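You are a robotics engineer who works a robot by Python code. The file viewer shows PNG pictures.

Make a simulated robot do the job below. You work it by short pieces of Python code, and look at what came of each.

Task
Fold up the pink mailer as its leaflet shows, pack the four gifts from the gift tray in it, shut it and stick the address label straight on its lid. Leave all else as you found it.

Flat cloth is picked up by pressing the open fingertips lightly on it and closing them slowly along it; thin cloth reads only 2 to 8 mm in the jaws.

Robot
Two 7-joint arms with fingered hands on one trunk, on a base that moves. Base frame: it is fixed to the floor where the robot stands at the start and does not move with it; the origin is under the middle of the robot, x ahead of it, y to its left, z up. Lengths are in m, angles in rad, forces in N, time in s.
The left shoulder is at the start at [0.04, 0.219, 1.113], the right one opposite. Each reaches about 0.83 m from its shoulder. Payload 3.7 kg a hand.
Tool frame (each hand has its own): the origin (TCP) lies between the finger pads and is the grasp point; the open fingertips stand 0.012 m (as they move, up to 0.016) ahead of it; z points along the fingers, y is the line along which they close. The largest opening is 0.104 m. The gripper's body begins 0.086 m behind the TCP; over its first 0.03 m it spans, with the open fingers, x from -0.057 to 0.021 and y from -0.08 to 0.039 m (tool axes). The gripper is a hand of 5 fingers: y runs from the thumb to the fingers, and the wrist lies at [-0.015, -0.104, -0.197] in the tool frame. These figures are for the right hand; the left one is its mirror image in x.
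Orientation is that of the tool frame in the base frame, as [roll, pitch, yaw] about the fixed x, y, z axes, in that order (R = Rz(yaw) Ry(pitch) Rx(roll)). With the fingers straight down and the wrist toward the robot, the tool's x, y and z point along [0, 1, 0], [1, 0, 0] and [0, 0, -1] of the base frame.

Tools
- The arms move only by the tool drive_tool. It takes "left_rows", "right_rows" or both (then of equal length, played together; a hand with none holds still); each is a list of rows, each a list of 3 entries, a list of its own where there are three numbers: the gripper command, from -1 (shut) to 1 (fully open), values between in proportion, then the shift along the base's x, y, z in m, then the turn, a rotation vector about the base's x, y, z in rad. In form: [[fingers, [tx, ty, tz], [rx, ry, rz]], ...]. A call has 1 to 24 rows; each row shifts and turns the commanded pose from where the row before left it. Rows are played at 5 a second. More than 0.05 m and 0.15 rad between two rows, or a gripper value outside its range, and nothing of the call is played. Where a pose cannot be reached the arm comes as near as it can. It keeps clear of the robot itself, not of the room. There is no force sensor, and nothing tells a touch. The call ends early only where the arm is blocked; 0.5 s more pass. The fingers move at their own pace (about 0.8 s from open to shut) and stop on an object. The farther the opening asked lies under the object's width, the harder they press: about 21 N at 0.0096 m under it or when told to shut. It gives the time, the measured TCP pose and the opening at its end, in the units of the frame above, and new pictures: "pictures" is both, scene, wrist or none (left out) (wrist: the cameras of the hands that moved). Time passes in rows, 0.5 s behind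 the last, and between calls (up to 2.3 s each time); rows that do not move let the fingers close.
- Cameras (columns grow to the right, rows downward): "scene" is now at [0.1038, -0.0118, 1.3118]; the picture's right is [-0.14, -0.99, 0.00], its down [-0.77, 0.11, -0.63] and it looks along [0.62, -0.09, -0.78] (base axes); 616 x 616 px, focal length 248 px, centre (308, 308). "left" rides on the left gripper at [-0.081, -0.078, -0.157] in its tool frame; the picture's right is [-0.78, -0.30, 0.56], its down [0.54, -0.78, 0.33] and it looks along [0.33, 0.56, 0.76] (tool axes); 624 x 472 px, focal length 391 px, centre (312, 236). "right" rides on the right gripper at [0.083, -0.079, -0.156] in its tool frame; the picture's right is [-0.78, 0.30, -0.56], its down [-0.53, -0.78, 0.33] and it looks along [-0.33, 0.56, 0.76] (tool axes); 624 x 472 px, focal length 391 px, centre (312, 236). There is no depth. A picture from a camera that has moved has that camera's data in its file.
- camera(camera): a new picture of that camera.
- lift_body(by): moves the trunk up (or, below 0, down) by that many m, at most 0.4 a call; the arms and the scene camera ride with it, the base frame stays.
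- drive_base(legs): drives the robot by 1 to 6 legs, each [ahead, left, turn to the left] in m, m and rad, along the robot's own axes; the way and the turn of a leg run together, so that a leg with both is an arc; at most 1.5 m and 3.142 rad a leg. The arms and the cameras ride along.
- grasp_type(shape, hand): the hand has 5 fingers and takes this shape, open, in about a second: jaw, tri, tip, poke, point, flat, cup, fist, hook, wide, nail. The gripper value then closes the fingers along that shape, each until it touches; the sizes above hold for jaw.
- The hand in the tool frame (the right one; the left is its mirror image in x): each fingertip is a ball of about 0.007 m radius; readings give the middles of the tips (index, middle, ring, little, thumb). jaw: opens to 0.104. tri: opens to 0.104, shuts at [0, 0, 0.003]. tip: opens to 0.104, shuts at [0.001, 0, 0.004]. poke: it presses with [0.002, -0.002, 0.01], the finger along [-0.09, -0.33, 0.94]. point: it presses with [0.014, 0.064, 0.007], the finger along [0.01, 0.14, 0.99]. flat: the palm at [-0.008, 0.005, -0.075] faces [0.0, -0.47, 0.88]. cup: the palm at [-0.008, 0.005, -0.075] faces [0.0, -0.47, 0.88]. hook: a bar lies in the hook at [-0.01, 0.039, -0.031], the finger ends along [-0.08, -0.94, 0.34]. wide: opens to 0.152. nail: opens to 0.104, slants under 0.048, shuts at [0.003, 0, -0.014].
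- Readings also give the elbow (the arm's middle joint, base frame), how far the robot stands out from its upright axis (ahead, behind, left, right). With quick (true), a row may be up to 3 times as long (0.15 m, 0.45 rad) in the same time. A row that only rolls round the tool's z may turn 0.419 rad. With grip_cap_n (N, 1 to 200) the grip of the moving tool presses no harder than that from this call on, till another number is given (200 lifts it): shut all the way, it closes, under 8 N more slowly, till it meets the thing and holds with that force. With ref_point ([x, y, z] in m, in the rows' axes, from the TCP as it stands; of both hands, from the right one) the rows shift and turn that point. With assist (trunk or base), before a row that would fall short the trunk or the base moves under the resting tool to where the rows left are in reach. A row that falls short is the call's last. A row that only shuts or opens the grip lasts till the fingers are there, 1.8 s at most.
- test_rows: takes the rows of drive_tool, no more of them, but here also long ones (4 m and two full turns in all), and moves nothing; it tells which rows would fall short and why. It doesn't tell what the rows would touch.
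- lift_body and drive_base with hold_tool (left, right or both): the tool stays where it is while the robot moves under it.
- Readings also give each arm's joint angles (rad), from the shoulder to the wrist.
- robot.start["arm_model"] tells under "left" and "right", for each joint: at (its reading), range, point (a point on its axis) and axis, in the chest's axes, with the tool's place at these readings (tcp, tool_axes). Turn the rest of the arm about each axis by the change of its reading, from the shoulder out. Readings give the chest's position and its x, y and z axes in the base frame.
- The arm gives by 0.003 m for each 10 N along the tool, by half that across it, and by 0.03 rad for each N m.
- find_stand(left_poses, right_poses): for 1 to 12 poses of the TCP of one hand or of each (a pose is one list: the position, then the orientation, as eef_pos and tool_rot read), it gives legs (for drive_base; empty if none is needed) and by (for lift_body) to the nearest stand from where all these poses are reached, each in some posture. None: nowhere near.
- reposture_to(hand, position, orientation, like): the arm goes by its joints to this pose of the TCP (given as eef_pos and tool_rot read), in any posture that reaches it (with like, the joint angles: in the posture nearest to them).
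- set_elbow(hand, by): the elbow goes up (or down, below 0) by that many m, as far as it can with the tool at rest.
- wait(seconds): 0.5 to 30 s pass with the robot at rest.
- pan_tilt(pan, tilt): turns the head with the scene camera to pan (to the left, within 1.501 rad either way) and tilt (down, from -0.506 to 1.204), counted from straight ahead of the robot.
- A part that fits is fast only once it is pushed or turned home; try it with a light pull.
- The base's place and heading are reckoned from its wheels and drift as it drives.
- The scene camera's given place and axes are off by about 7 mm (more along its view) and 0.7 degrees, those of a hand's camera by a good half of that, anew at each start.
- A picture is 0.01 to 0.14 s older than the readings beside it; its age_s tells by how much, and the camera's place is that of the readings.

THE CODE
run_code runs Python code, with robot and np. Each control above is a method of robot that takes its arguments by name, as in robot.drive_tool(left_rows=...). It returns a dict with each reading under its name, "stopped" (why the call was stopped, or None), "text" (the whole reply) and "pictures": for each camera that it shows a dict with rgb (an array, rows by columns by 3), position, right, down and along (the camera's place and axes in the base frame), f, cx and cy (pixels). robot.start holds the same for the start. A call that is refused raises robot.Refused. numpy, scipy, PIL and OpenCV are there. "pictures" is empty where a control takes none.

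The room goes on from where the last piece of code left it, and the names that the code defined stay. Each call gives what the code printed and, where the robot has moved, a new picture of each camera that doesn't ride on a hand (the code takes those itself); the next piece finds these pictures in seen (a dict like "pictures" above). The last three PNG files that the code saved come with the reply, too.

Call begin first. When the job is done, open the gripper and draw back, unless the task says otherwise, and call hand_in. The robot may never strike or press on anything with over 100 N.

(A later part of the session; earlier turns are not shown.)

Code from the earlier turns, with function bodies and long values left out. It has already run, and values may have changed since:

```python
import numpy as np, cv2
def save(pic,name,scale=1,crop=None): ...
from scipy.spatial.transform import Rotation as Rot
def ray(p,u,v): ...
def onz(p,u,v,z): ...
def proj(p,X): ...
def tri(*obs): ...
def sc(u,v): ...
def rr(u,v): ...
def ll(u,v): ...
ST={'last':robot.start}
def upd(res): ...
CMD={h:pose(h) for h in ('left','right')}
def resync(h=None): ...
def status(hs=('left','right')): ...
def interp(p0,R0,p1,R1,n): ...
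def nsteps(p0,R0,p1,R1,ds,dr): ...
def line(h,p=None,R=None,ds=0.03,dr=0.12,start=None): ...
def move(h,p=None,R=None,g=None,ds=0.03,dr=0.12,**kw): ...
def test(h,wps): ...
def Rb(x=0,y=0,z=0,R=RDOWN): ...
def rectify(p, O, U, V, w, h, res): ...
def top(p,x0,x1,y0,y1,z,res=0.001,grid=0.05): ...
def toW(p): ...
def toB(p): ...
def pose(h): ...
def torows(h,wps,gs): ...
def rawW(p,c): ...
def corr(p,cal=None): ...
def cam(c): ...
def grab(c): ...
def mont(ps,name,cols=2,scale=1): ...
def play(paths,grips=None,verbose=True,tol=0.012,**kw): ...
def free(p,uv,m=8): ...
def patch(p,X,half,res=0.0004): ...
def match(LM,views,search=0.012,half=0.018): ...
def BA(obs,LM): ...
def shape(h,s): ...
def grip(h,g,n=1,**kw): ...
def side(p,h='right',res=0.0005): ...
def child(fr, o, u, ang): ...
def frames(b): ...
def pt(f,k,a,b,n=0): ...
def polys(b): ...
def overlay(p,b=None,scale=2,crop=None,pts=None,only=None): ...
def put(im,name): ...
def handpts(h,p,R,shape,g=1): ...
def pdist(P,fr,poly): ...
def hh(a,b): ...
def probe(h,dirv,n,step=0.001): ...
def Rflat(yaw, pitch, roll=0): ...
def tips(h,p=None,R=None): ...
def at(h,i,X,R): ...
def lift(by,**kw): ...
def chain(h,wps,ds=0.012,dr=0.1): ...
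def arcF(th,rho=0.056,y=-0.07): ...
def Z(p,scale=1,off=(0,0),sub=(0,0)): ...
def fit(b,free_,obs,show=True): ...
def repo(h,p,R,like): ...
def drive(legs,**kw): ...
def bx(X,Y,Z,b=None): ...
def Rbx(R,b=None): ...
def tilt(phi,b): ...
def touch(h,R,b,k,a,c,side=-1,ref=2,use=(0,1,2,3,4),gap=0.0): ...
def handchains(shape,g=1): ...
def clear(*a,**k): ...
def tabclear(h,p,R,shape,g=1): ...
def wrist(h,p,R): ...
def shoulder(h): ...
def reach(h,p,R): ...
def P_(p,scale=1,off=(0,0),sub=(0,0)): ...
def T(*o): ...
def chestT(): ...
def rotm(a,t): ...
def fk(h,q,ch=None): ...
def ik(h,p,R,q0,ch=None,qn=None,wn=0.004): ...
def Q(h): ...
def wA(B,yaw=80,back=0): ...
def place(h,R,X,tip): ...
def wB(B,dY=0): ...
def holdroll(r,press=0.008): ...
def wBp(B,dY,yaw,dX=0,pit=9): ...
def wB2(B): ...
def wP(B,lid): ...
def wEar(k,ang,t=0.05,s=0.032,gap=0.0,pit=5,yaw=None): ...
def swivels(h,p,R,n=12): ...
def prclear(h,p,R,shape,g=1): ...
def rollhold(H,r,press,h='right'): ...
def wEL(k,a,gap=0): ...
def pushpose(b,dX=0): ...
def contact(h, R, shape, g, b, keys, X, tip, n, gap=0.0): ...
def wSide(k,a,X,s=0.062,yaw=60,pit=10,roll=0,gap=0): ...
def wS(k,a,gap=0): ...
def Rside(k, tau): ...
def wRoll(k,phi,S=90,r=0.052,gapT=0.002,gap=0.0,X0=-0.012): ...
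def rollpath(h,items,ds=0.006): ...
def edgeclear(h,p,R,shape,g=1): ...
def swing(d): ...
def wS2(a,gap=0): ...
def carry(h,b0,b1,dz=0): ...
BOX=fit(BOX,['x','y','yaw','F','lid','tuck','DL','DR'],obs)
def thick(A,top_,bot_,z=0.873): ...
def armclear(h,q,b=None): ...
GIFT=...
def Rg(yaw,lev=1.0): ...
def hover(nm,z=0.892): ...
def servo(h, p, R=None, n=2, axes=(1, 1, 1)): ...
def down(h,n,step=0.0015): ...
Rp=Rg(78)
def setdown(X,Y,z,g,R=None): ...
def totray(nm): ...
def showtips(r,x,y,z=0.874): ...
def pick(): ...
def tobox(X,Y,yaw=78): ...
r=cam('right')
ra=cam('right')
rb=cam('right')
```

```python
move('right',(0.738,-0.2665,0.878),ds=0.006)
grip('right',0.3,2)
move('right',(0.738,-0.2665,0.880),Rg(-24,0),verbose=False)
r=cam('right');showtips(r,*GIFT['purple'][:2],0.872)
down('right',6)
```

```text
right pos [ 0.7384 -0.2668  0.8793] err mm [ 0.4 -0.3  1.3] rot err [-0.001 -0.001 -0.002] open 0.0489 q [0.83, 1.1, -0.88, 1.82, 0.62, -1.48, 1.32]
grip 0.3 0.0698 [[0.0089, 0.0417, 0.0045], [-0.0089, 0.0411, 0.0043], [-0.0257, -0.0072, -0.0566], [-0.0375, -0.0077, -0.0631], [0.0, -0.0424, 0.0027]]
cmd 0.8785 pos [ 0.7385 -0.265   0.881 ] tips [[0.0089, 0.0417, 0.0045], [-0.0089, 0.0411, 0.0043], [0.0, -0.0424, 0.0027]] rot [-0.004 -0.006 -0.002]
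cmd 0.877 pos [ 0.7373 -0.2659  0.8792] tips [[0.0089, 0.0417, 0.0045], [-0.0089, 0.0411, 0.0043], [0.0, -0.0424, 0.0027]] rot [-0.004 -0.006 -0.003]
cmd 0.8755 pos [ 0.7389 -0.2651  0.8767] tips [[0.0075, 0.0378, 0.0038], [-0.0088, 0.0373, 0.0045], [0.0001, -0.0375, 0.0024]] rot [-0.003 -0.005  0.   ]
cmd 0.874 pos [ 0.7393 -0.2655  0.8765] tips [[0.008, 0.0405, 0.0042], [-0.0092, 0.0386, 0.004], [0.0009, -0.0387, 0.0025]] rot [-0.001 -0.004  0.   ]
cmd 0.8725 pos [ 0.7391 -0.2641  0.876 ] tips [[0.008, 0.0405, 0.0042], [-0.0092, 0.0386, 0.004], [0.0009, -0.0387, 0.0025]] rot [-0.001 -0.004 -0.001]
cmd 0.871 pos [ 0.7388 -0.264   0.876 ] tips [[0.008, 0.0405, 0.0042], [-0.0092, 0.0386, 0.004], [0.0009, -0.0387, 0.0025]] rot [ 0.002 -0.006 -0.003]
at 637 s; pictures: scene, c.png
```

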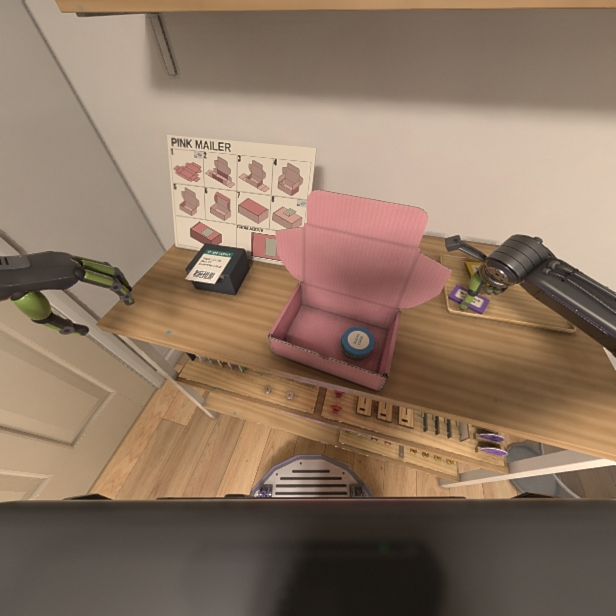

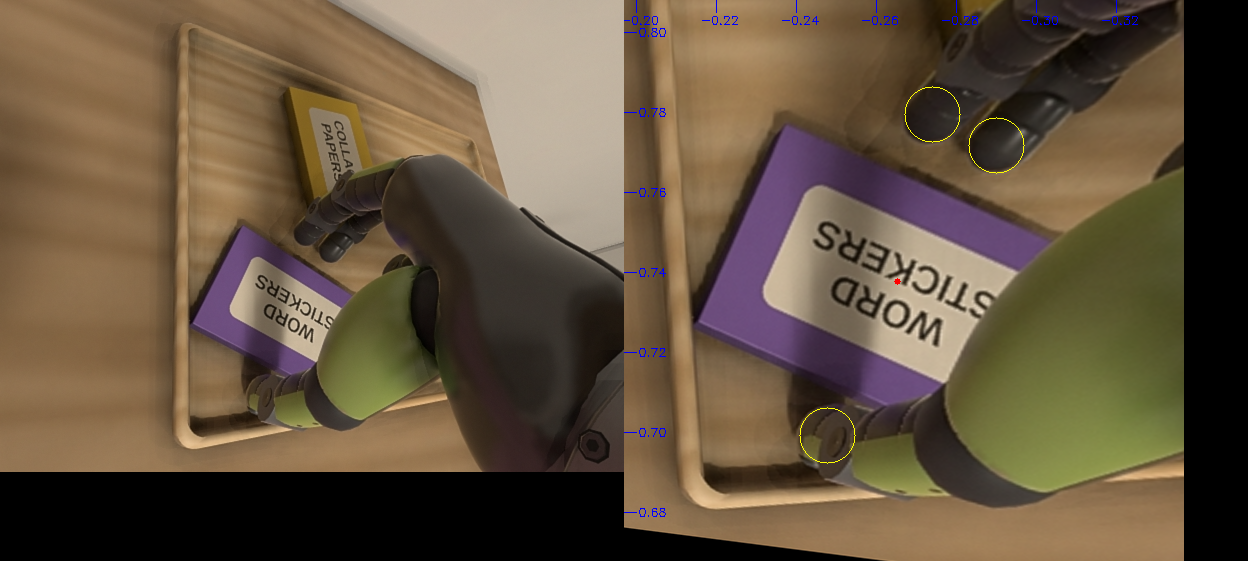

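```python
move('right',CMD['right'][0]+[-0.001,0,0.006],verbose=False)
move('right',CMD['right'][0]+[-0.0015,0,0],verbose=False)
move('right',CMD['right'][0]+[0,0,-0.005],ds=0.003)
grip('right',-1,3,grip_cap_n=5)
grip('right',-1,3,grip_cap_n=5)
move('right',CMD['right'][0]+[0,0,0.025],ds=0.006)
ra=cam('right')
upd(robot.wait(seconds=4));status(('right',));print(ST['last']['right_fingertips'])
rb=cam('right')
mont([overlay(ra,None,3,(170,200,370,420)),overlay(rb,None,3,(170,200,370,420))],'c.png',2)
```

```text
right pos [ 0.7358 -0.2659  0.8766] err mm [0.3 0.6 4.6] rot err [ 0.002 -0.006  0.001] open 0.0686 q [0.82, 1.1, -0.88, 1.81, 0.64, -1.47, 1.32]
grip -1 0.0537 [[0.0084, 0.032, 0.0042], [-0.0078, 0.0329, 0.0043], [-0.0247, -0.0071, -0.0561], [-0.0361, -0.0091, -0.0619], [0.0001, -0.0379, 0.0029]]
grip -1 0.0508 [[0.0088, 0.0304, 0.0041], [-0.0081, 0.0307, 0.0032], [-0.0251, -0.0072, -0.0607], [-0.0363, -0.0081, -0.067], [-0.0001, -0.037, 0.0028]]
right pos [ 0.7357 -0.2663  0.8978] err mm [0.2 0.2 0.8] rot err [-0.001 -0.005 -0.004] open 0.05 q [0.85, 1.1, -0.86, 1.83, 0.66, -1.52, 1.3]
right pos [ 0.7361 -0.2662  0.897 ] err mm [ 0.6  0.3 -0. ] rot err [-0.    -0.003 -0.002] open 0.05 q [0.85, 1.1, -0.86, 1.83, 0.66, -1.52, 1.29]
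[[0.0092, 0.0297, 0.0037], [-0.0091, 0.0316, 0.0036], [-0.0245, -0.0058, -0.0645], [-0.0368, -0.0066, -0.0688], [-0.0004, -0.036, 0.0027]]
at 646 s; pictures: scene, c.png
```

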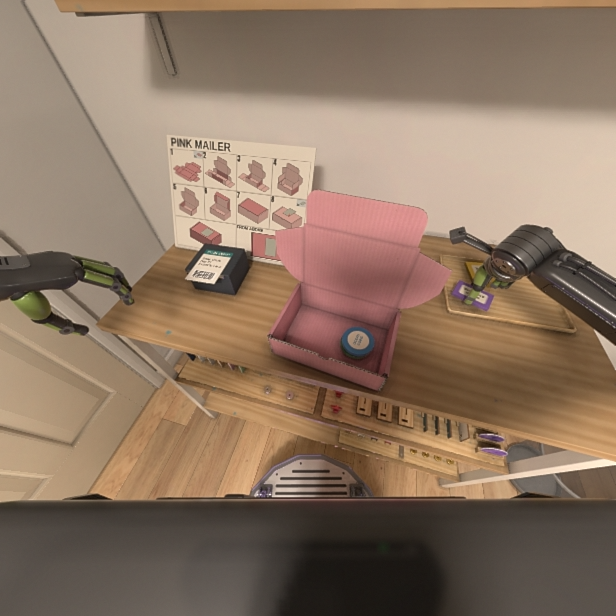

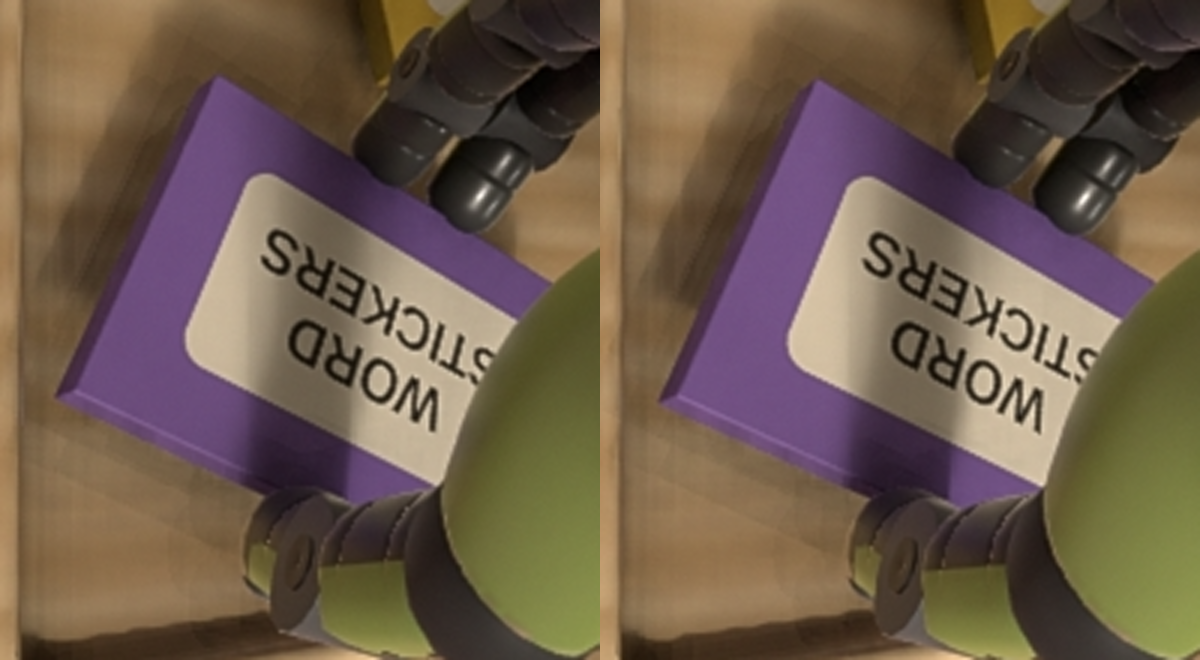

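```python
R82=Rg(82,0)
w=chain('right',[((0.67,-0.34,0.905),Rg(25,0)),((0.535,-0.30,0.91),R82),((0.523,-0.16,0.962),R82),(bx(0.006,0.036,0.10),R82)],0.02,0.12)
q=Q('right');mn=999
for p,R in w:
    q,e=ik('right',p,R,q);mn=min(mn,min(armclear('right',q).values()))
print(len(w),mn,min(reach('right',*x) for x in w))
play({'right':w});print(ST['last']['right_fingertips'])
r=cam('right')
assert ST['last']['right_opening']>0.045
ra=setdown(0.010,0.037,0.8748,0.22)
rb=cam('right')
move('right',CMD['right'][0]+[-0.003,0,0.10],ds=0.012)
rc=cam('right')
mont([r,ra,rb,overlay(rc,BOX,1)],'c.png',2)
```

```text
37 31 0.292
right pos [0.5304 0.0693 0.9632] err mm [0.7 1.8 0.2] rot err [-0.002 -0.005  0.001] open 0.05 q [1.15, 0.6, -1.05, 2.05, 1.26, -1.33, 0.18]
[[0.0092, 0.0297, 0.0037], [-0.0091, 0.0316, 0.0036], [-0.0245, -0.0058, -0.0645], [-0.0368, -0.0066, -0.0688], [-0.0004, -0.036, 0.0027]]
servo [0.5342 0.0689 0.8871] cmd [0.5324 0.067  0.8855]
right pos [0.5337 0.0688 0.8758] err mm [1.3 1.8 3.3] rot err [-0.002 -0.005  0.001] open 0.0501 q [0.98, 0.63, -1.13, 2.0, 1.09, -1.17, 0.09]
[[0.0092, 0.0297, 0.0037], [-0.0091, 0.03, 0.0055], [-0.0245, -0.0058, -0.0645], [-0.0368, -0.0066, -0.0688], [-0.0004, -0.036, 0.0027]]
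grip 0.22 0.0628 [[0.0086, 0.0385, 0.0035], [-0.009, 0.0395, 0.0041], [-0.0249, -0.0065, -0.0581], [-0.0372, -0.007, -0.0633], [-0.0007, -0.0399, 0.003]]
right pos [0.5307 0.0683 0.9744] err mm [1.3 1.3 1.9] rot err [-0.002 -0.005  0.001] open 0.0628 q [1.18, 0.6, -1.04, 2.05, 1.28, -1.34, 0.19]
at 663 s; pictures: scene, c.png
```

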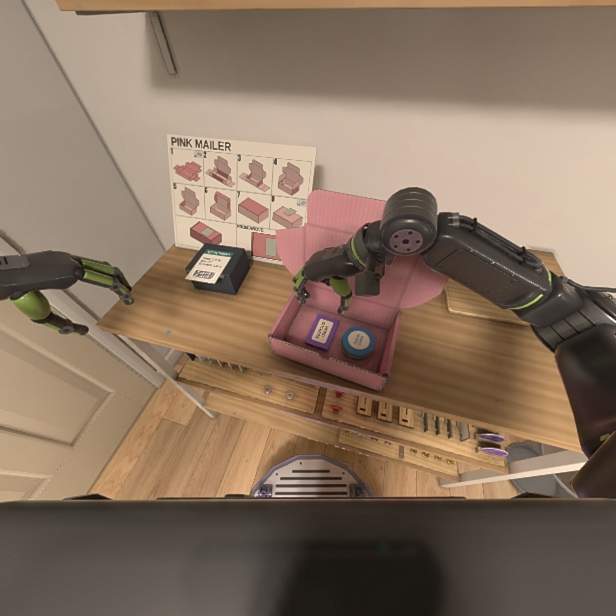

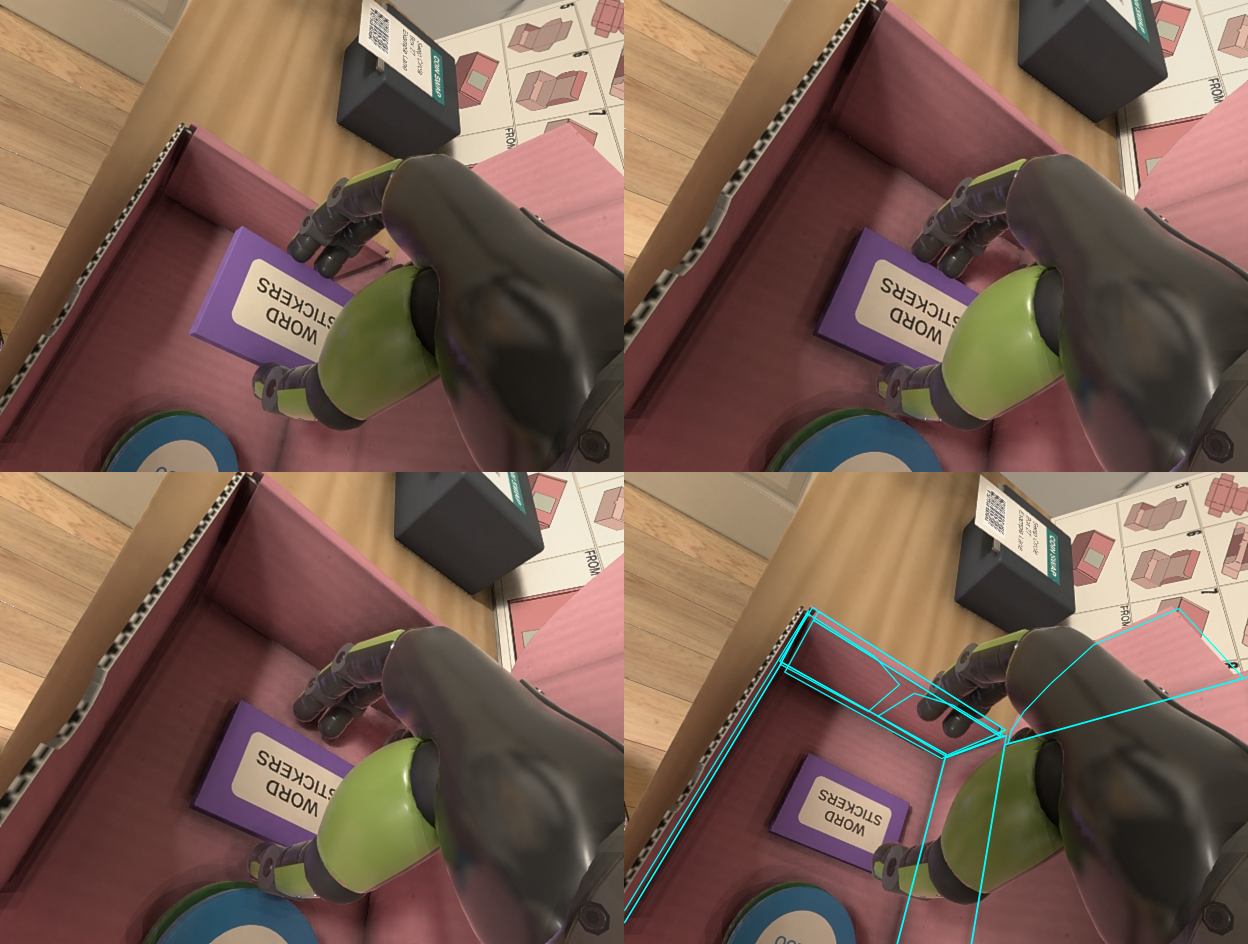

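```python
GIFT['yellow']=(0.841,-0.307,-79.5,0.3)
def Rg(yaw,lev=0.0): return Rb(z=yaw)*Rot.from_euler('x',-lev,degrees=True)
w=chain('right',[((0.522,-0.10,0.975),Rp),((0.53,-0.33,0.975),Rp),((0.72,-0.38,0.965),Rg(0)),((0.835,-0.31,0.93),Rg(-79.5))],0.03,0.12)
q=Q('right');mn=999
for p,R in w:
    q,e=ik('right',p,R,q);mn=min(mn,min(armclear('right',q).values()))
print(len(w),mn,max(reach('right',*x) for x in w),np.round(q,2))
play({'right':w})
move('right',(0.841,-0.307,0.892),g=0.3,ds=0.012)
r=cam('right');showtips(r,*GIFT['yellow'][:2],0.873)
```

```text
38 36 0.57 [ 1.25  0.62 -0.89  0.87  0.4  -1.86  1.65]
right pos [ 0.8373 -0.3052  0.9336] err mm [2.3 4.8 3.6] rot err [-0.     0.003 -0.   ] open 0.0628 q [1.2, 0.56, -0.7, 0.88, 0.21, -1.9, 1.57]
right pos [ 0.841  -0.3054  0.8955] err mm [-0.   1.6  3.5] rot err [-0.002  0.004 -0.   ] open 0.0664 q [1.16, 0.53, -0.7, 0.81, 0.2, -1.82, 1.6]
at 674 s; pictures: scene, c.png
```

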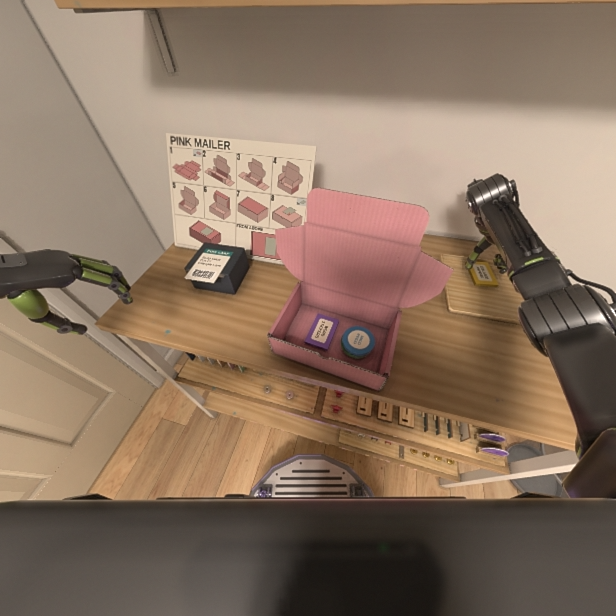

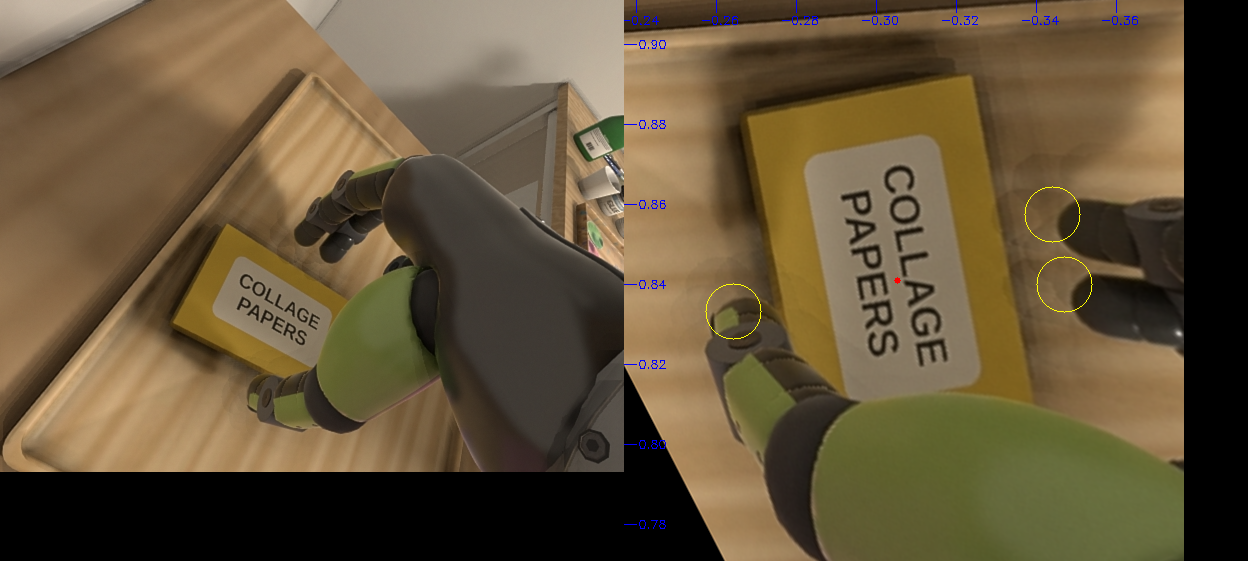

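```python
servo('right',(0.8425,-0.305,0.882))
down('right',6)
```

```text
servo [ 0.8442 -0.3044  0.8829] cmd [ 0.8425 -0.3072  0.8811]
cmd 0.8796 pos [ 0.8441 -0.3045  0.8823] tips [[0.0092, 0.041, 0.0048], [-0.0087, 0.0408, 0.0046], [-0.0003, -0.0418, 0.0034]] rot [-0.     0.004 -0.   ]
cmd 0.8781 pos [ 0.8438 -0.3041  0.88  ] tips [[0.0092, 0.041, 0.0048], [-0.0087, 0.0408, 0.0046], [-0.0003, -0.0418, 0.0034]] rot [-0.     0.004 -0.   ]
cmd 0.8766 pos [ 0.8443 -0.3042  0.8793] tips [[0.0092, 0.041, 0.0048], [-0.0087, 0.0408, 0.0046], [-0.0003, -0.0418, 0.0034]] rot [-0.     0.004 -0.   ]
cmd 0.8751 pos [ 0.8449 -0.3057  0.8774] tips [[0.0092, 0.041, 0.0048], [-0.0087, 0.0408, 0.0046], [-0.0003, -0.0418, 0.0034]] rot [-0.     0.004 -0.   ]
cmd 0.8736 pos [ 0.8443 -0.3059  0.8757] tips [[0.0092, 0.041, 0.0048], [-0.0087, 0.0408, 0.0046], [-0.0003, -0.0418, 0.0034]] rot [-0.002  0.002 -0.001]
cmd 0.8721 pos [ 0.8445 -0.3064  0.8755] tips [[0.0092, 0.041, 0.0048], [-0.0088, 0.0413, 0.003], [-0.0003, -0.0418, 0.0034]] rot [-0.002 -0.    -0.001]
at 679 s; pictures: scene
```

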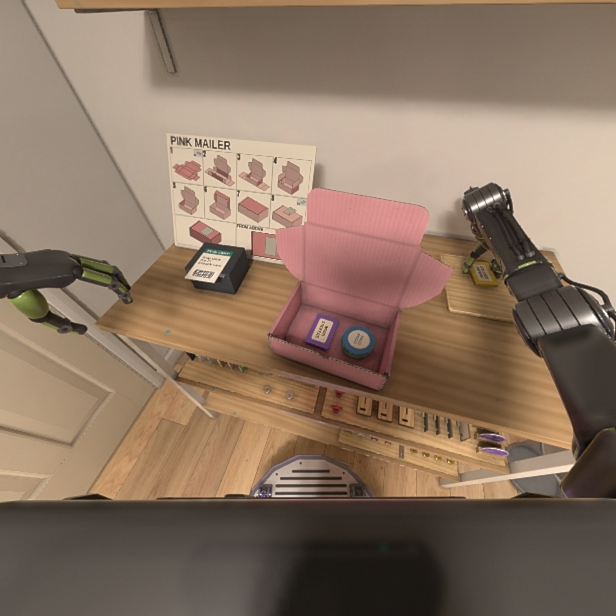

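```python
move('right',CMD['right'][0]+[-0.0005,0.0003,-0.001],verbose=False)
grip('right',-1,3,grip_cap_n=5)
grip('right',-1,3,grip_cap_n=5)
move('right',CMD['right'][0]+[0,0,0.025],ds=0.006)
ra=cam('right')
upd(robot.wait(seconds=4));status(('right',));print(ST['last']['right_fingertips'])
rb=cam('right')
mont([overlay(ra,None,3,(160,200,360,420)),overlay(rb,None,3,(160,200,360,420))],'c.png',2)
```

```text
grip -1 0.0555 [[0.009, 0.0335, 0.0042], [-0.008, 0.0335, 0.004], [-0.0249, -0.0069, -0.0544], [-0.0358, -0.008, -0.0613], [0.0003, -0.0382, 0.0028]]
grip -1 0.0536 [[0.009, 0.0316, 0.0037], [-0.008, 0.0335, 0.004], [-0.0253, -0.0074, -0.0634], [-0.036, -0.0069, -0.0673], [0.0003, -0.0364, 0.0031]]
right pos [ 0.8431 -0.3046  0.8973] err mm [1.1 2.3 1.2] rot err [ 0.001  0.002 -0.   ] open 0.0535 q [1.17, 0.52, -0.69, 0.8, 0.19, -1.82, 1.59]
right pos [ 0.8431 -0.3044  0.8968] err mm [1.1 2.5 0.7] rot err [ 0.001  0.004 -0.   ] open 0.0532 q [1.17, 0.52, -0.69, 0.8, 0.19, -1.82, 1.59]
[[0.009, 0.0316, 0.0037], [-0.0094, 0.0329, 0.0038], [-0.0249, -0.0048, -0.0641], [-0.0366, -0.006, -0.0694], [0.0003, -0.0364, 0.0031]]
at 687 s; pictures: scene, c.png
```

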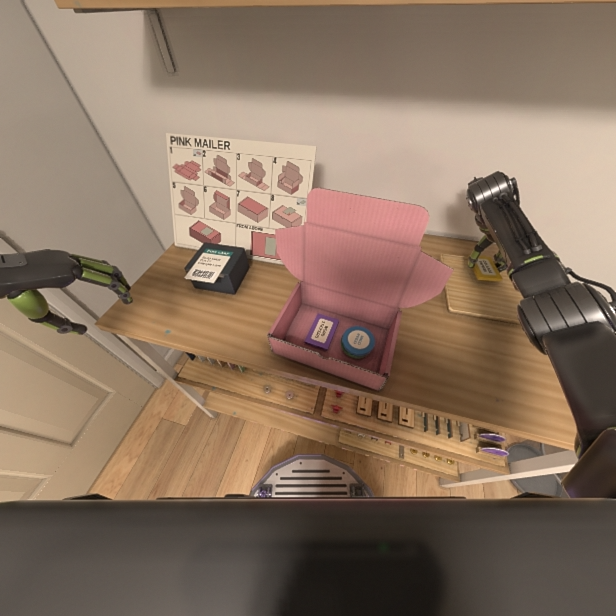

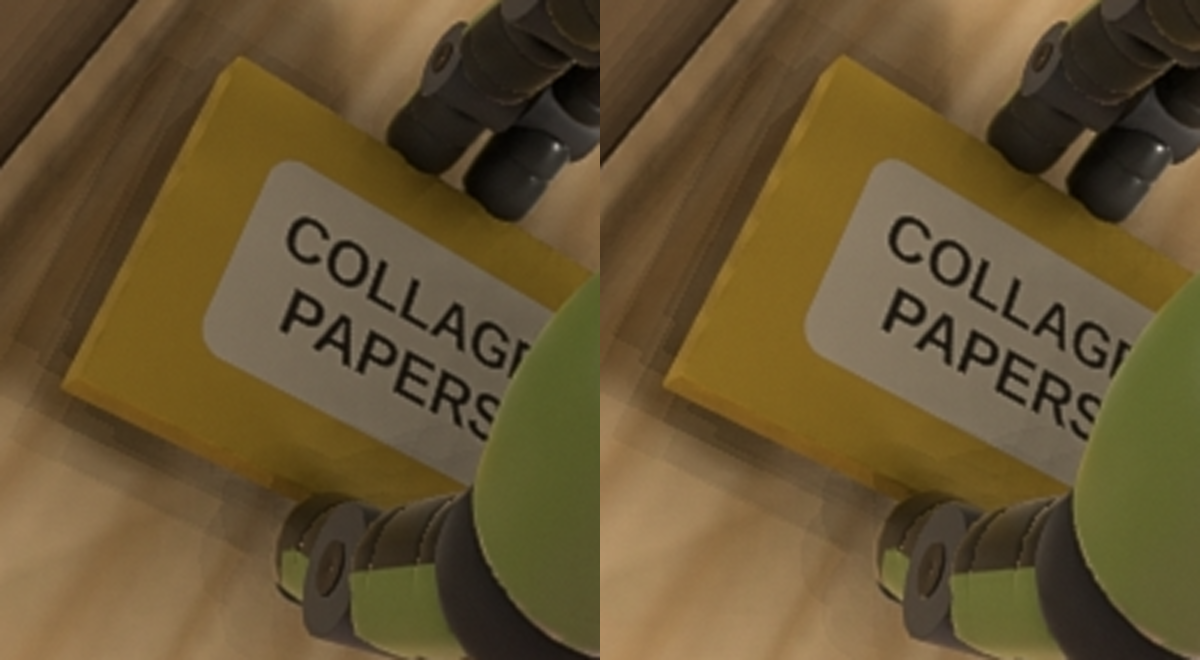

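```python
w=chain('right',[((0.81,-0.33,0.905),Rg(-55)),((0.70,-0.38,0.905),Rg(10)),((0.535,-0.30,0.91),R82),((0.523,-0.16,0.962),R82),(bx(0.006,0.036,0.10),R82)],0.02,0.12)
q=Q('right');mn=999
for p,R in w:
    q,e=ik('right',p,R,q);mn=min(mn,min(armclear('right',q).values()))
print(len(w),mn,min(reach('right',*x) for x in w))
assert mn>15
play({'right':w});print(ST['last']['right_fingertips'])
r=cam('right')
assert ST['last']['right_opening']>0.045
ra=setdown(0.010,0.037,0.8815,0.25)
rb=cam('right')
move('right',CMD['right'][0]+[-0.003,0,0.10],ds=0.012)
rc=cam('right')
mont([r,ra,rb,overlay(rc,BOX,1)],'c.png',2)
```

```text
45 31 0.291
right pos [0.5307 0.0715 0.964 ] err mm [1. 4. 1.] rot err [-0.    -0.005 -0.003] open 0.0526 q [1.07, 0.55, -0.95, 2.05, 1.21, -1.41, 0.15]
[[0.009, 0.0316, 0.0037], [-0.0094, 0.0329, 0.0038], [-0.0249, -0.0048, -0.0641], [-0.0366, -0.006, -0.0694], [0.0003, -0.0364, 0.0031]]
servo [0.5337 0.0677 0.8934] cmd [0.5323 0.0651 0.8898]
right pos [0.5351 0.0694 0.8824] err mm [2.7 4.3 5.2] rot err [ 0.005 -0.008 -0.002] open 0.053 q [0.9, 0.59, -1.02, 2.01, 1.06, -1.25, 0.06]
[[0.009, 0.0316, 0.0037], [-0.0094, 0.0333, 0.003], [-0.0249, -0.0048, -0.0641], [-0.0366, -0.006, -0.0694], [-0.0003, -0.0368, 0.0032]]
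grip 0.25 0.0646 [[0.01, 0.0403, 0.004], [-0.0091, 0.0394, 0.0033], [-0.0249, -0.006, -0.0603], [-0.0371, -0.0083, -0.0653], [0.0002, -0.0413, 0.0029]]
right pos [0.5311 0.0686 0.9822] err mm [1.8 3.5 5. ] rot err [-0.    -0.005 -0.004] open 0.0646 q [1.1, 0.55, -0.92, 2.05, 1.24, -1.44, 0.16]
at 706 s; pictures: scene, c.png
```

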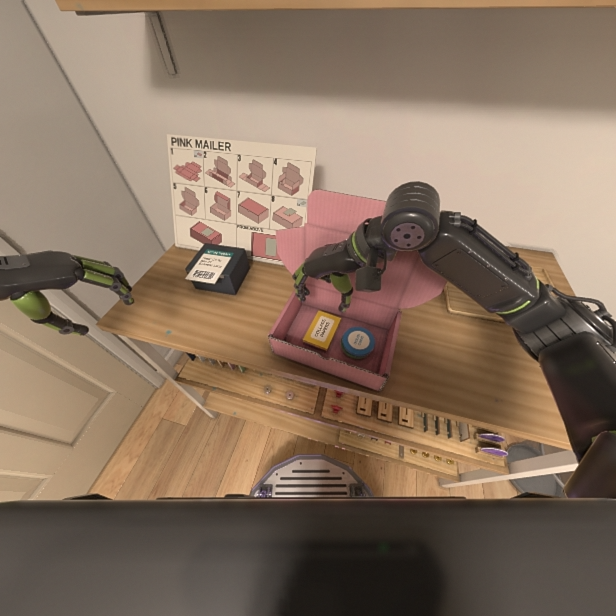

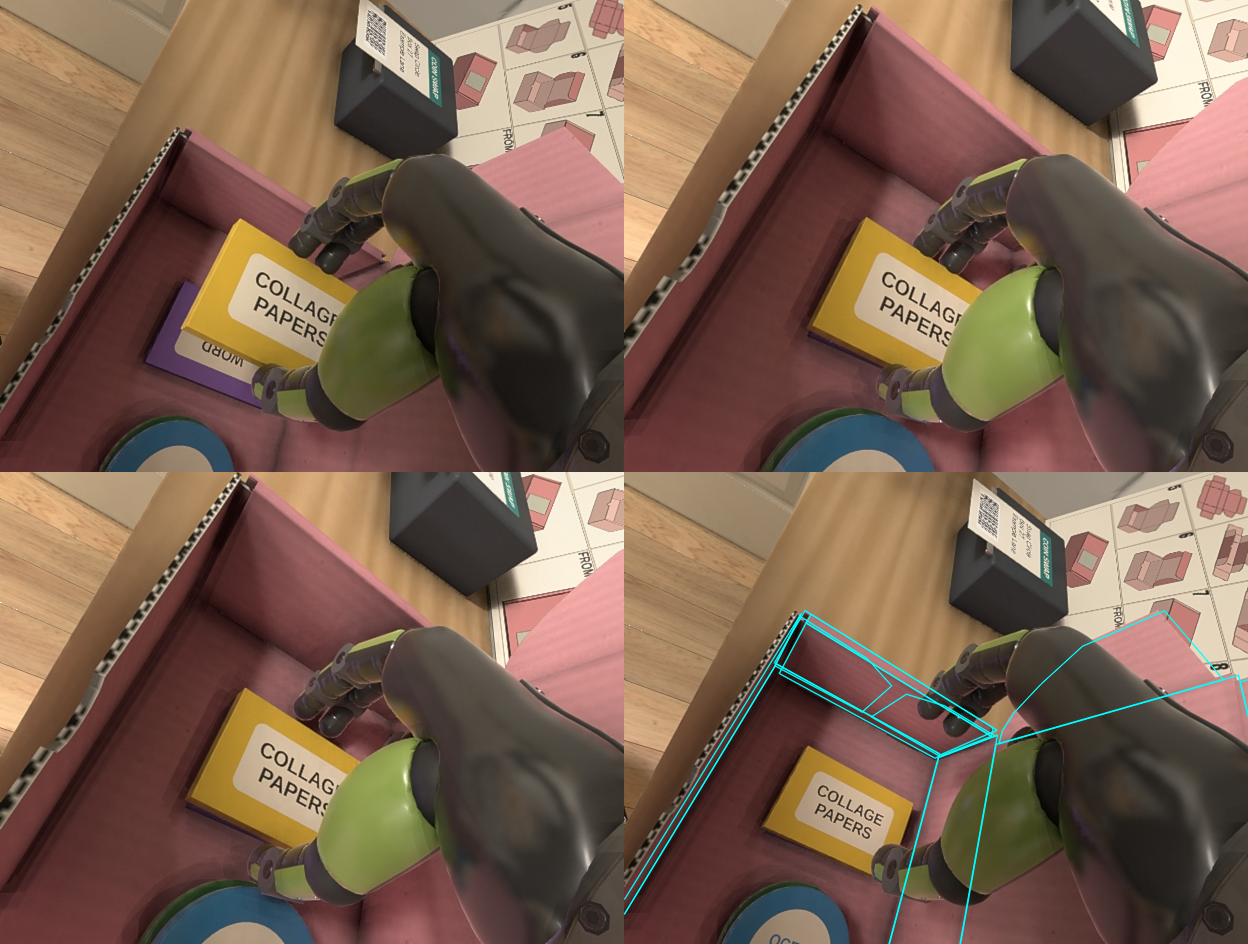

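```python
play({'right':chain('right',[((0.50,-0.02,0.99),Rg(80)),((0.50,-0.30,1.0),Rg(60))],0.03,0.12)},grip_cap_n=200)
drive([[0,0,-0.372],[-0.135,0.085,0]])
shape('right','jaw')
status()
s=cam('scene');put(overlay(s,BOX,4,(190,140,430,370)),'a.png')
for g in (0.1,0.4):
    for c in handchains('jaw',g): print(np.round(c,4).tolist())
```

```text
right pos [ 0.5027 -0.2961  1.0018] err mm [2.7 3.9 1.8] rot err [ 0.004 -0.004 -0.002] open 0.0646 q [0.92, 2.12, -1.0, 2.3, 2.22, -0.81, -0.7]
base [0.0061 0.0657 0.    ] -0.061 None [0.402, 0.35, 0.571, 0.565]
jaw 0.0979 [[0.0064, 0.0573, 0.0028], [-0.011, 0.0591, 0.0045], [-0.028, 0.0521, 0.0022], [-0.0426, 0.0448, -0.0141], [0.001, -0.0591, 0.0021]] [ 0.2584 -0.3163  1.0006]
left pos [0.3611 0.3716 1.042 ] err mm [ 0.7 -0.3  0.5] rot err [-0.001  0.001 -0.   ] open 0.0587 q [0.03, 1.04, 0.64, 2.22, 1.72, -1.61, -0.25]
right pos [ 0.2584 -0.3163  1.0006] err mm [ 0.3 -0.6 -1. ] rot err [ 0.002  0.001 -0.   ] open 0.0979 q [0.92, 2.12, -1.0, 2.3, 2.22, -0.81, -0.7]
[[0.005, -0.045, -0.115, 0.02], [0.005, 0.02, -0.083, 0.014]]
[[-0.018, -0.045, -0.115, 0.02], [-0.018, 0.02, -0.083, 0.014]]
[[-0.04, -0.045, -0.115, 0.02], [-0.04, 0.02, -0.083, 0.014]]
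[[-0.015, -0.104, -0.197, 0.042], [-0.015, -0.07, -0.15, 0.03], [-0.015, -0.048, -0.118, 0.028]]
[[-0.015, -0.08, -0.165, 0.012], [0.083, -0.079, -0.156, 0.012]]
[[0.083, -0.079, -0.156, 0.03], [0.09, -0.09, -0.172, 0.03]]
[[0.003, -0.027, -0.088, 0.015], [0.002, -0.0429, -0.05, 0.011], [0.0, -0.0431, -0.014, 0.009], [0.0, -0.0352, 0.003, 0.007]]
[[0.007, 0.028, -0.072, 0.01], [0.007, 0.0472, -0.03, 0.009], [0.007, 0.0434, -0.006, 0.008], [0.006, 0.0352, 0.004, 0.007]]
[[-0.011, 0.028, -0.072, 0.01], [-0.011, 0.0546, -0.034, 0.009], [-0.011, 0.0477, -0.009, 0.008], [-0.011, 0.0352, 0.004, 0.007]]
[[-0.028, 0.028, -0.072, 0.01], [-0.028, 0.0546, -0.036, 0.009], [-0.028, 0.0477, -0.013, 0.008], [-0.028, 0.0352, 0.0, 0.007]]
[[-0.044, 0.028, -0.072, 0.01], [-0.044, 0.0546, -0.0425, 0.009], [-0.044, 0.0477, -0.026, 0.008], [-0.044, 0.0352, -0.013, 0.007]]
[[0.005, -0.045, -0.115, 0.02], [0.005, 0.02, -0.083, 0.014]]
[[-0.018, -0.045, -0.115, 0.02], [-0.018, 0.02, -0.083, 0.014]]
[[-0.04, -0.045, -0.115, 0.02], [-0.04, 0.02, -0.083, 0.014]]
[[-0.015, -0.104, -0.197, 0.042], [-0.015, -0.07, -0.15, 0.03], [-0.015, -0.048, -0.118, 0.028]]
[[-0.015, -0.08, -0.165, 0.012], [0.083, -0.079, -0.156, 0.012]]
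[[0.083, -0.079, -0.156, 0.03], [0.09, -0.09, -0.172, 0.03]]
[[0.003, -0.027, -0.088, 0.015], [0.002, -0.0426, -0.05, 0.011], [0.0, -0.0464, -0.014, 0.009], [0.0, -0.0431, 0.003, 0.007]]
[[0.007, 0.028, -0.072, 0.01], [0.007, 0.0478, -0.03, 0.009], [0.007, 0.0476, -0.006, 0.008], [0.006, 0.0431, 0.004, 0.007]]
[[-0.011, 0.028, -0.072, 0.01], [-0.011, 0.0564, -0.034, 0.009], [-0.011, 0.0528, -0.009, 0.008], [-0.011, 0.0431, 0.004, 0.007]]
[[-0.028, 0.028, -0.072, 0.01], [-0.028, 0.0564, -0.036, 0.009], [-0.028, 0.0528, -0.013, 0.008], [-0.028, 0.0431, 0.0, 0.007]]
[[-0.044, 0.028, -0.072, 0.01], [-0.044, 0.0564, -0.0425, 0.009], [-0.044, 0.0528, -0.026, 0.008], [-0.044, 0.0431, -0.013, 0.007]]
at 714 s; pictures: scene, a.png
```

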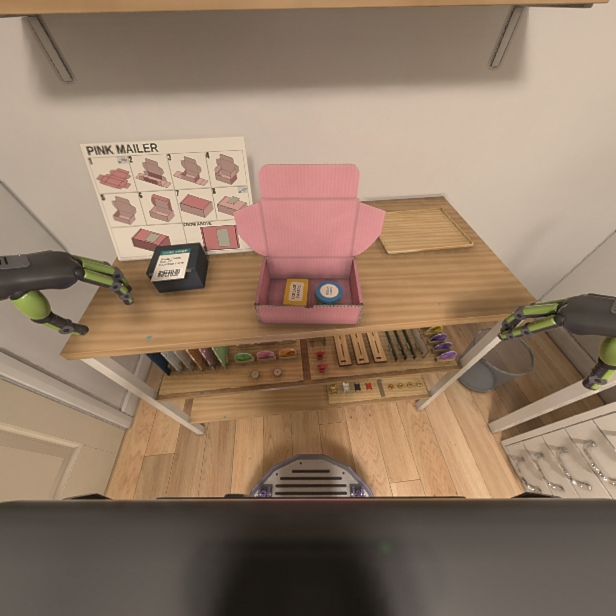

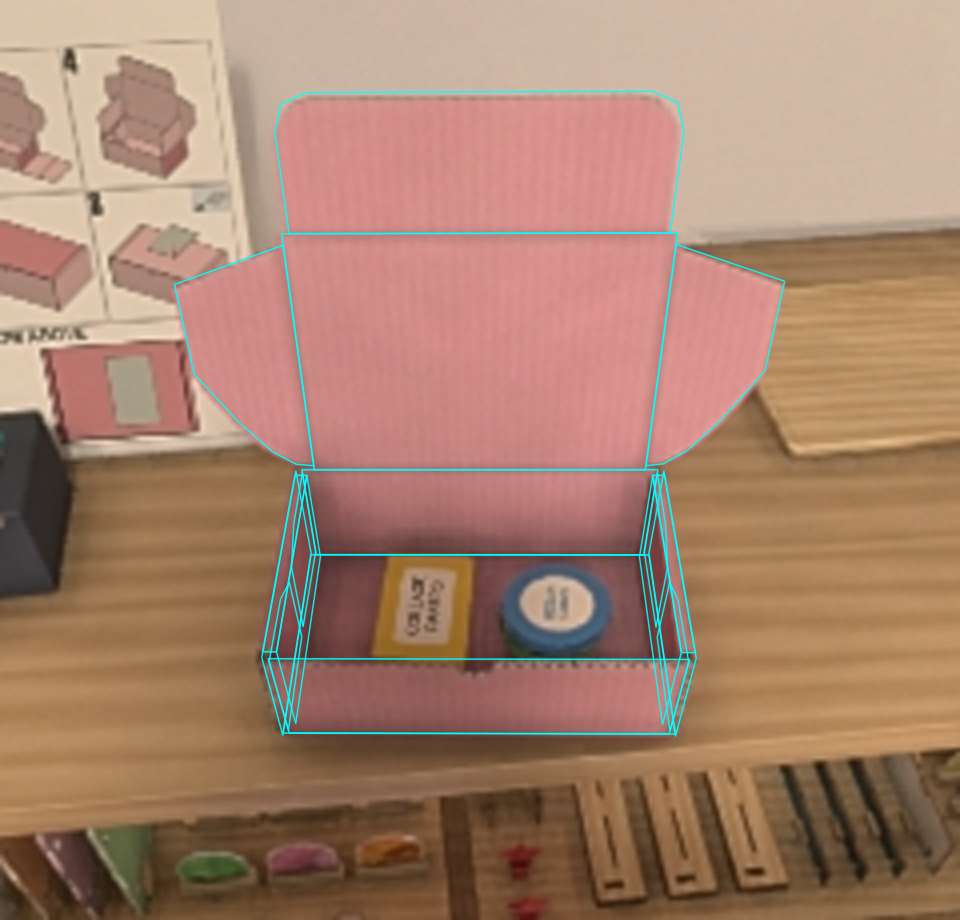

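```python
def Rzy(z,y):
    z=np.array(z,float);z/=np.linalg.norm(z);y=np.array(y,float);y-=z*(y@z);y/=np.linalg.norm(y)
    return Rot.from_matrix(np.c_[np.cross(y,z),y,z])
def Rh(yaw,pitch,roll=0): # tool z along yaw, pitched down; roll 0: fingers on top; + : turning right-handed about tool z
    return Rot.from_euler('z',yaw,degrees=True)*Rot.from_euler('y',pitch,degrees=True)*Rot.from_euler('x',roll,degrees=True)*Rzy([1,0,0],[0,0,1])
RL=Rbx(Rh(-75,20,-90));print(np.round(RL.as_matrix(),2))
PL=bx(0.03,0.27,0.18)
print(reach('left',PL,RL),prclear('left',PL,RL,'jaw',0),clear('left',PL,RL,'jaw',0,BOX,0.06))
w=chain('left',[(PL,RL)],0.025,0.12)
q=Q('left')
for p,R in w:q,e=ik('left',p,R,q)
print(np.round(q,2),e,min(prclear('left',p,R,'jaw',0) for p,R in w))
RR=Rbx(Rh(0,22));PRr=bx(0.0,-0.003,0.27)
print(reach('right',PRr,RR));swivels('right',PRr,RR)
test('left',w)
```

```text
[[-0.07  0.98  0.18]
 [ 0.34  0.19 -0.92]
 [-0.94  0.   -0.34]]
0.422 54.1 {}
[ 0.4   0.73  0.08  1.75  1.42 -1.02  0.8 ] 2.0695268647709975e-05 54.1
0.33
[ 1.26  0.34 -1.45  2.14 -0.53 -1.71  1.35] elbow [ 0.32 -0.26  1.07]
[ 2.33 -0.12 -2.43  2.14 -2.72  1.79 -0.52] elbow [ 0.27 -0.12  1.36]
[ 0.59  0.02 -0.83  2.14  2.29  1.2  -2.39] elbow [ 0.22 -0.16  0.9 ]
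[ 1.83  0.26 -1.98  2.14 -0.1  -1.9   1.94] elbow [ 0.33 -0.24  1.23]
[ 0.88  0.23 -1.09  2.14 -0.73 -1.47  1.02] elbow [ 0.27 -0.22  0.96]
[ 0.27 -0.36 -0.56  2.14 -0.87 -0.79  0.33] elbow [ 0.13 -0.04  0.88]
[ 0.58  0.01 -0.82  2.14 -0.85 -1.19  0.74] elbow [ 0.22 -0.16  0.9 ]
[ 0.34 -0.26 -0.61  2.14  2.26  0.89 -2.69] elbow [ 0.15 -0.07  0.88]
every row is in reach
left fingertips at the last pose, as now bent (base frame): [[0.675, 0.051, 1.048], [0.673, 0.057, 1.032], [0.672, 0.066, 1.017], [0.667, 0.082, 1.007], [0.603, 0.031, 1.043]]
at 716 s; pictures: scene
```

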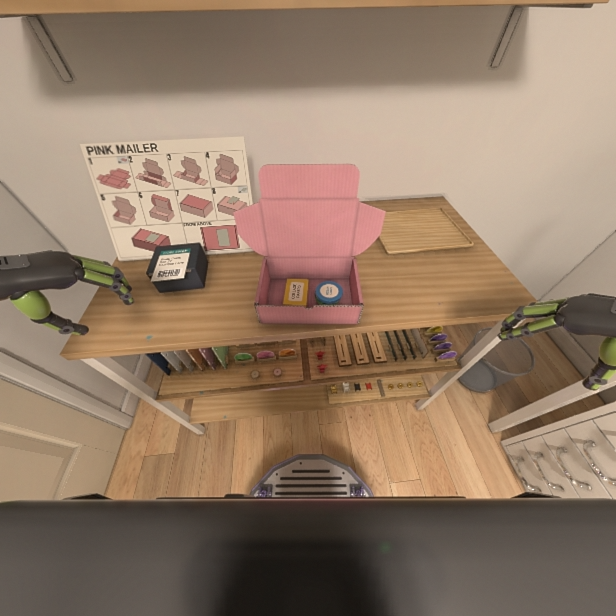

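```python
RL=Rbx(Rh(-80,5,-90));PL=bx(0.06,0.29,0.21)
play({'right':chain('right',[((0.40,-0.22,1.10),Rbx(Rh(25,40)))],0.025,0.12)},{'right':0.4})
drive([[-0.04,0.04,0]])
RR=Rbx(Rh(10,20));PRr=bx(-0.01,-0.015,0.27)
wl=chain('left',[(PL,RL)],0.025,0.12);wr=chain('right',[(PRr,RR)],0.025,0.12)
print(min(prclear('left',p,R,'jaw',0) for p,R in wl),reach('left',PL,RL),reach('right',PRr,RR))
test('left',wl);test('right',wr)
```

```text
right pos [ 0.4    -0.2209  1.1002] err mm [ 0.  -0.9  0.2] rot err [-0.004  0.005  0.002] open 0.0727 q [0.62, 1.95, -0.83, 2.5, 2.31, 0.37, -0.65]
base [-0.0309  0.1091  0.    ] -0.061 None [0.46, 0.35, 0.571, 0.593]
78.2 0.5 0.32
every row is in reach
left fingertips at the last pose, as now bent (base frame): [[0.703, 0.07, 1.079], [0.702, 0.072, 1.062], [0.703, 0.077, 1.045], [0.701, 0.091, 1.032], [0.63, 0.055, 1.073]]
right hand would fall short: row 2, 3 (row 2: joint 4 at its end (1 is at the shoulder); short by 0.025 m and 0.052 rad; another posture of the arm reaches the last pose; with assist the robot looks for a place from which the rows are in reach)
right fingertips at the last pose, as now bent (base frame): [[0.631, -0.233, 1.173], [0.635, -0.249, 1.173], [0.635, -0.267, 1.174], [0.626, -0.283, 1.181], [0.602, -0.246, 1.09]]
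at 721 s; pictures: scene
```

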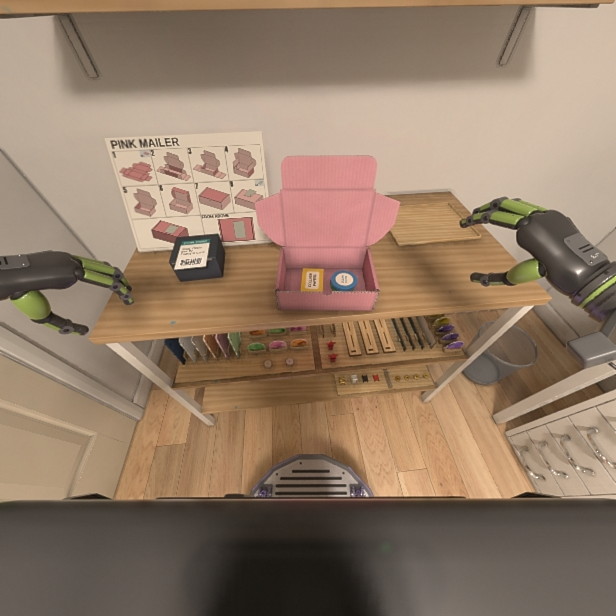

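```python
wr=chain('right',[((0.49,-0.19,1.13),Rbx(Rh(20,28))),(PRr,RR)],0.025,0.12)
print([reach('right',*x) for x in wr])
res=test('right',wr)
if 'every row' in res['text']:
    play({'right':wr,'left':wl})
    l=cam('left');r=cam('right');s=cam('scene')
    put(overlay(l,BOX,2),'a.png');put(overlay(r,BOX,2),'b.png');print(np.round(fk('right',Q('right'))[2][3],2))
```

```text
[0.249, 0.264, 0.279, 0.295, 0.312, 0.33, 0.319, 0.31, 0.304, 0.3, 0.299, 0.301, 0.305, 0.311, 0.32]
every row is in reach
right fingertips at the last pose, as now bent (base frame): [[0.631, -0.233, 1.172], [0.635, -0.249, 1.172], [0.635, -0.267, 1.174], [0.626, -0.283, 1.18], [0.602, -0.246, 1.09]]
right pos [0.5103 0.0171 1.132 ] err mm [ 0.1 -0.6 -1. ] rot err [-0.002  0.004  0.005] open 0.0727 q [0.92, 0.57, -1.04, 2.19, 2.6, 1.14, -1.89]
left pos [0.6021 0.3153 1.074 ] err mm [ 0.8 -1.8  1. ] rot err [ 0.003 -0.004  0.001] open 0.0587 q [0.66, 0.62, -0.09, 1.4, 1.7, -0.92, 0.59]
[ 0.21 -0.28  1.  ]
at 725 s; pictures: scene, a.png, b.png
```

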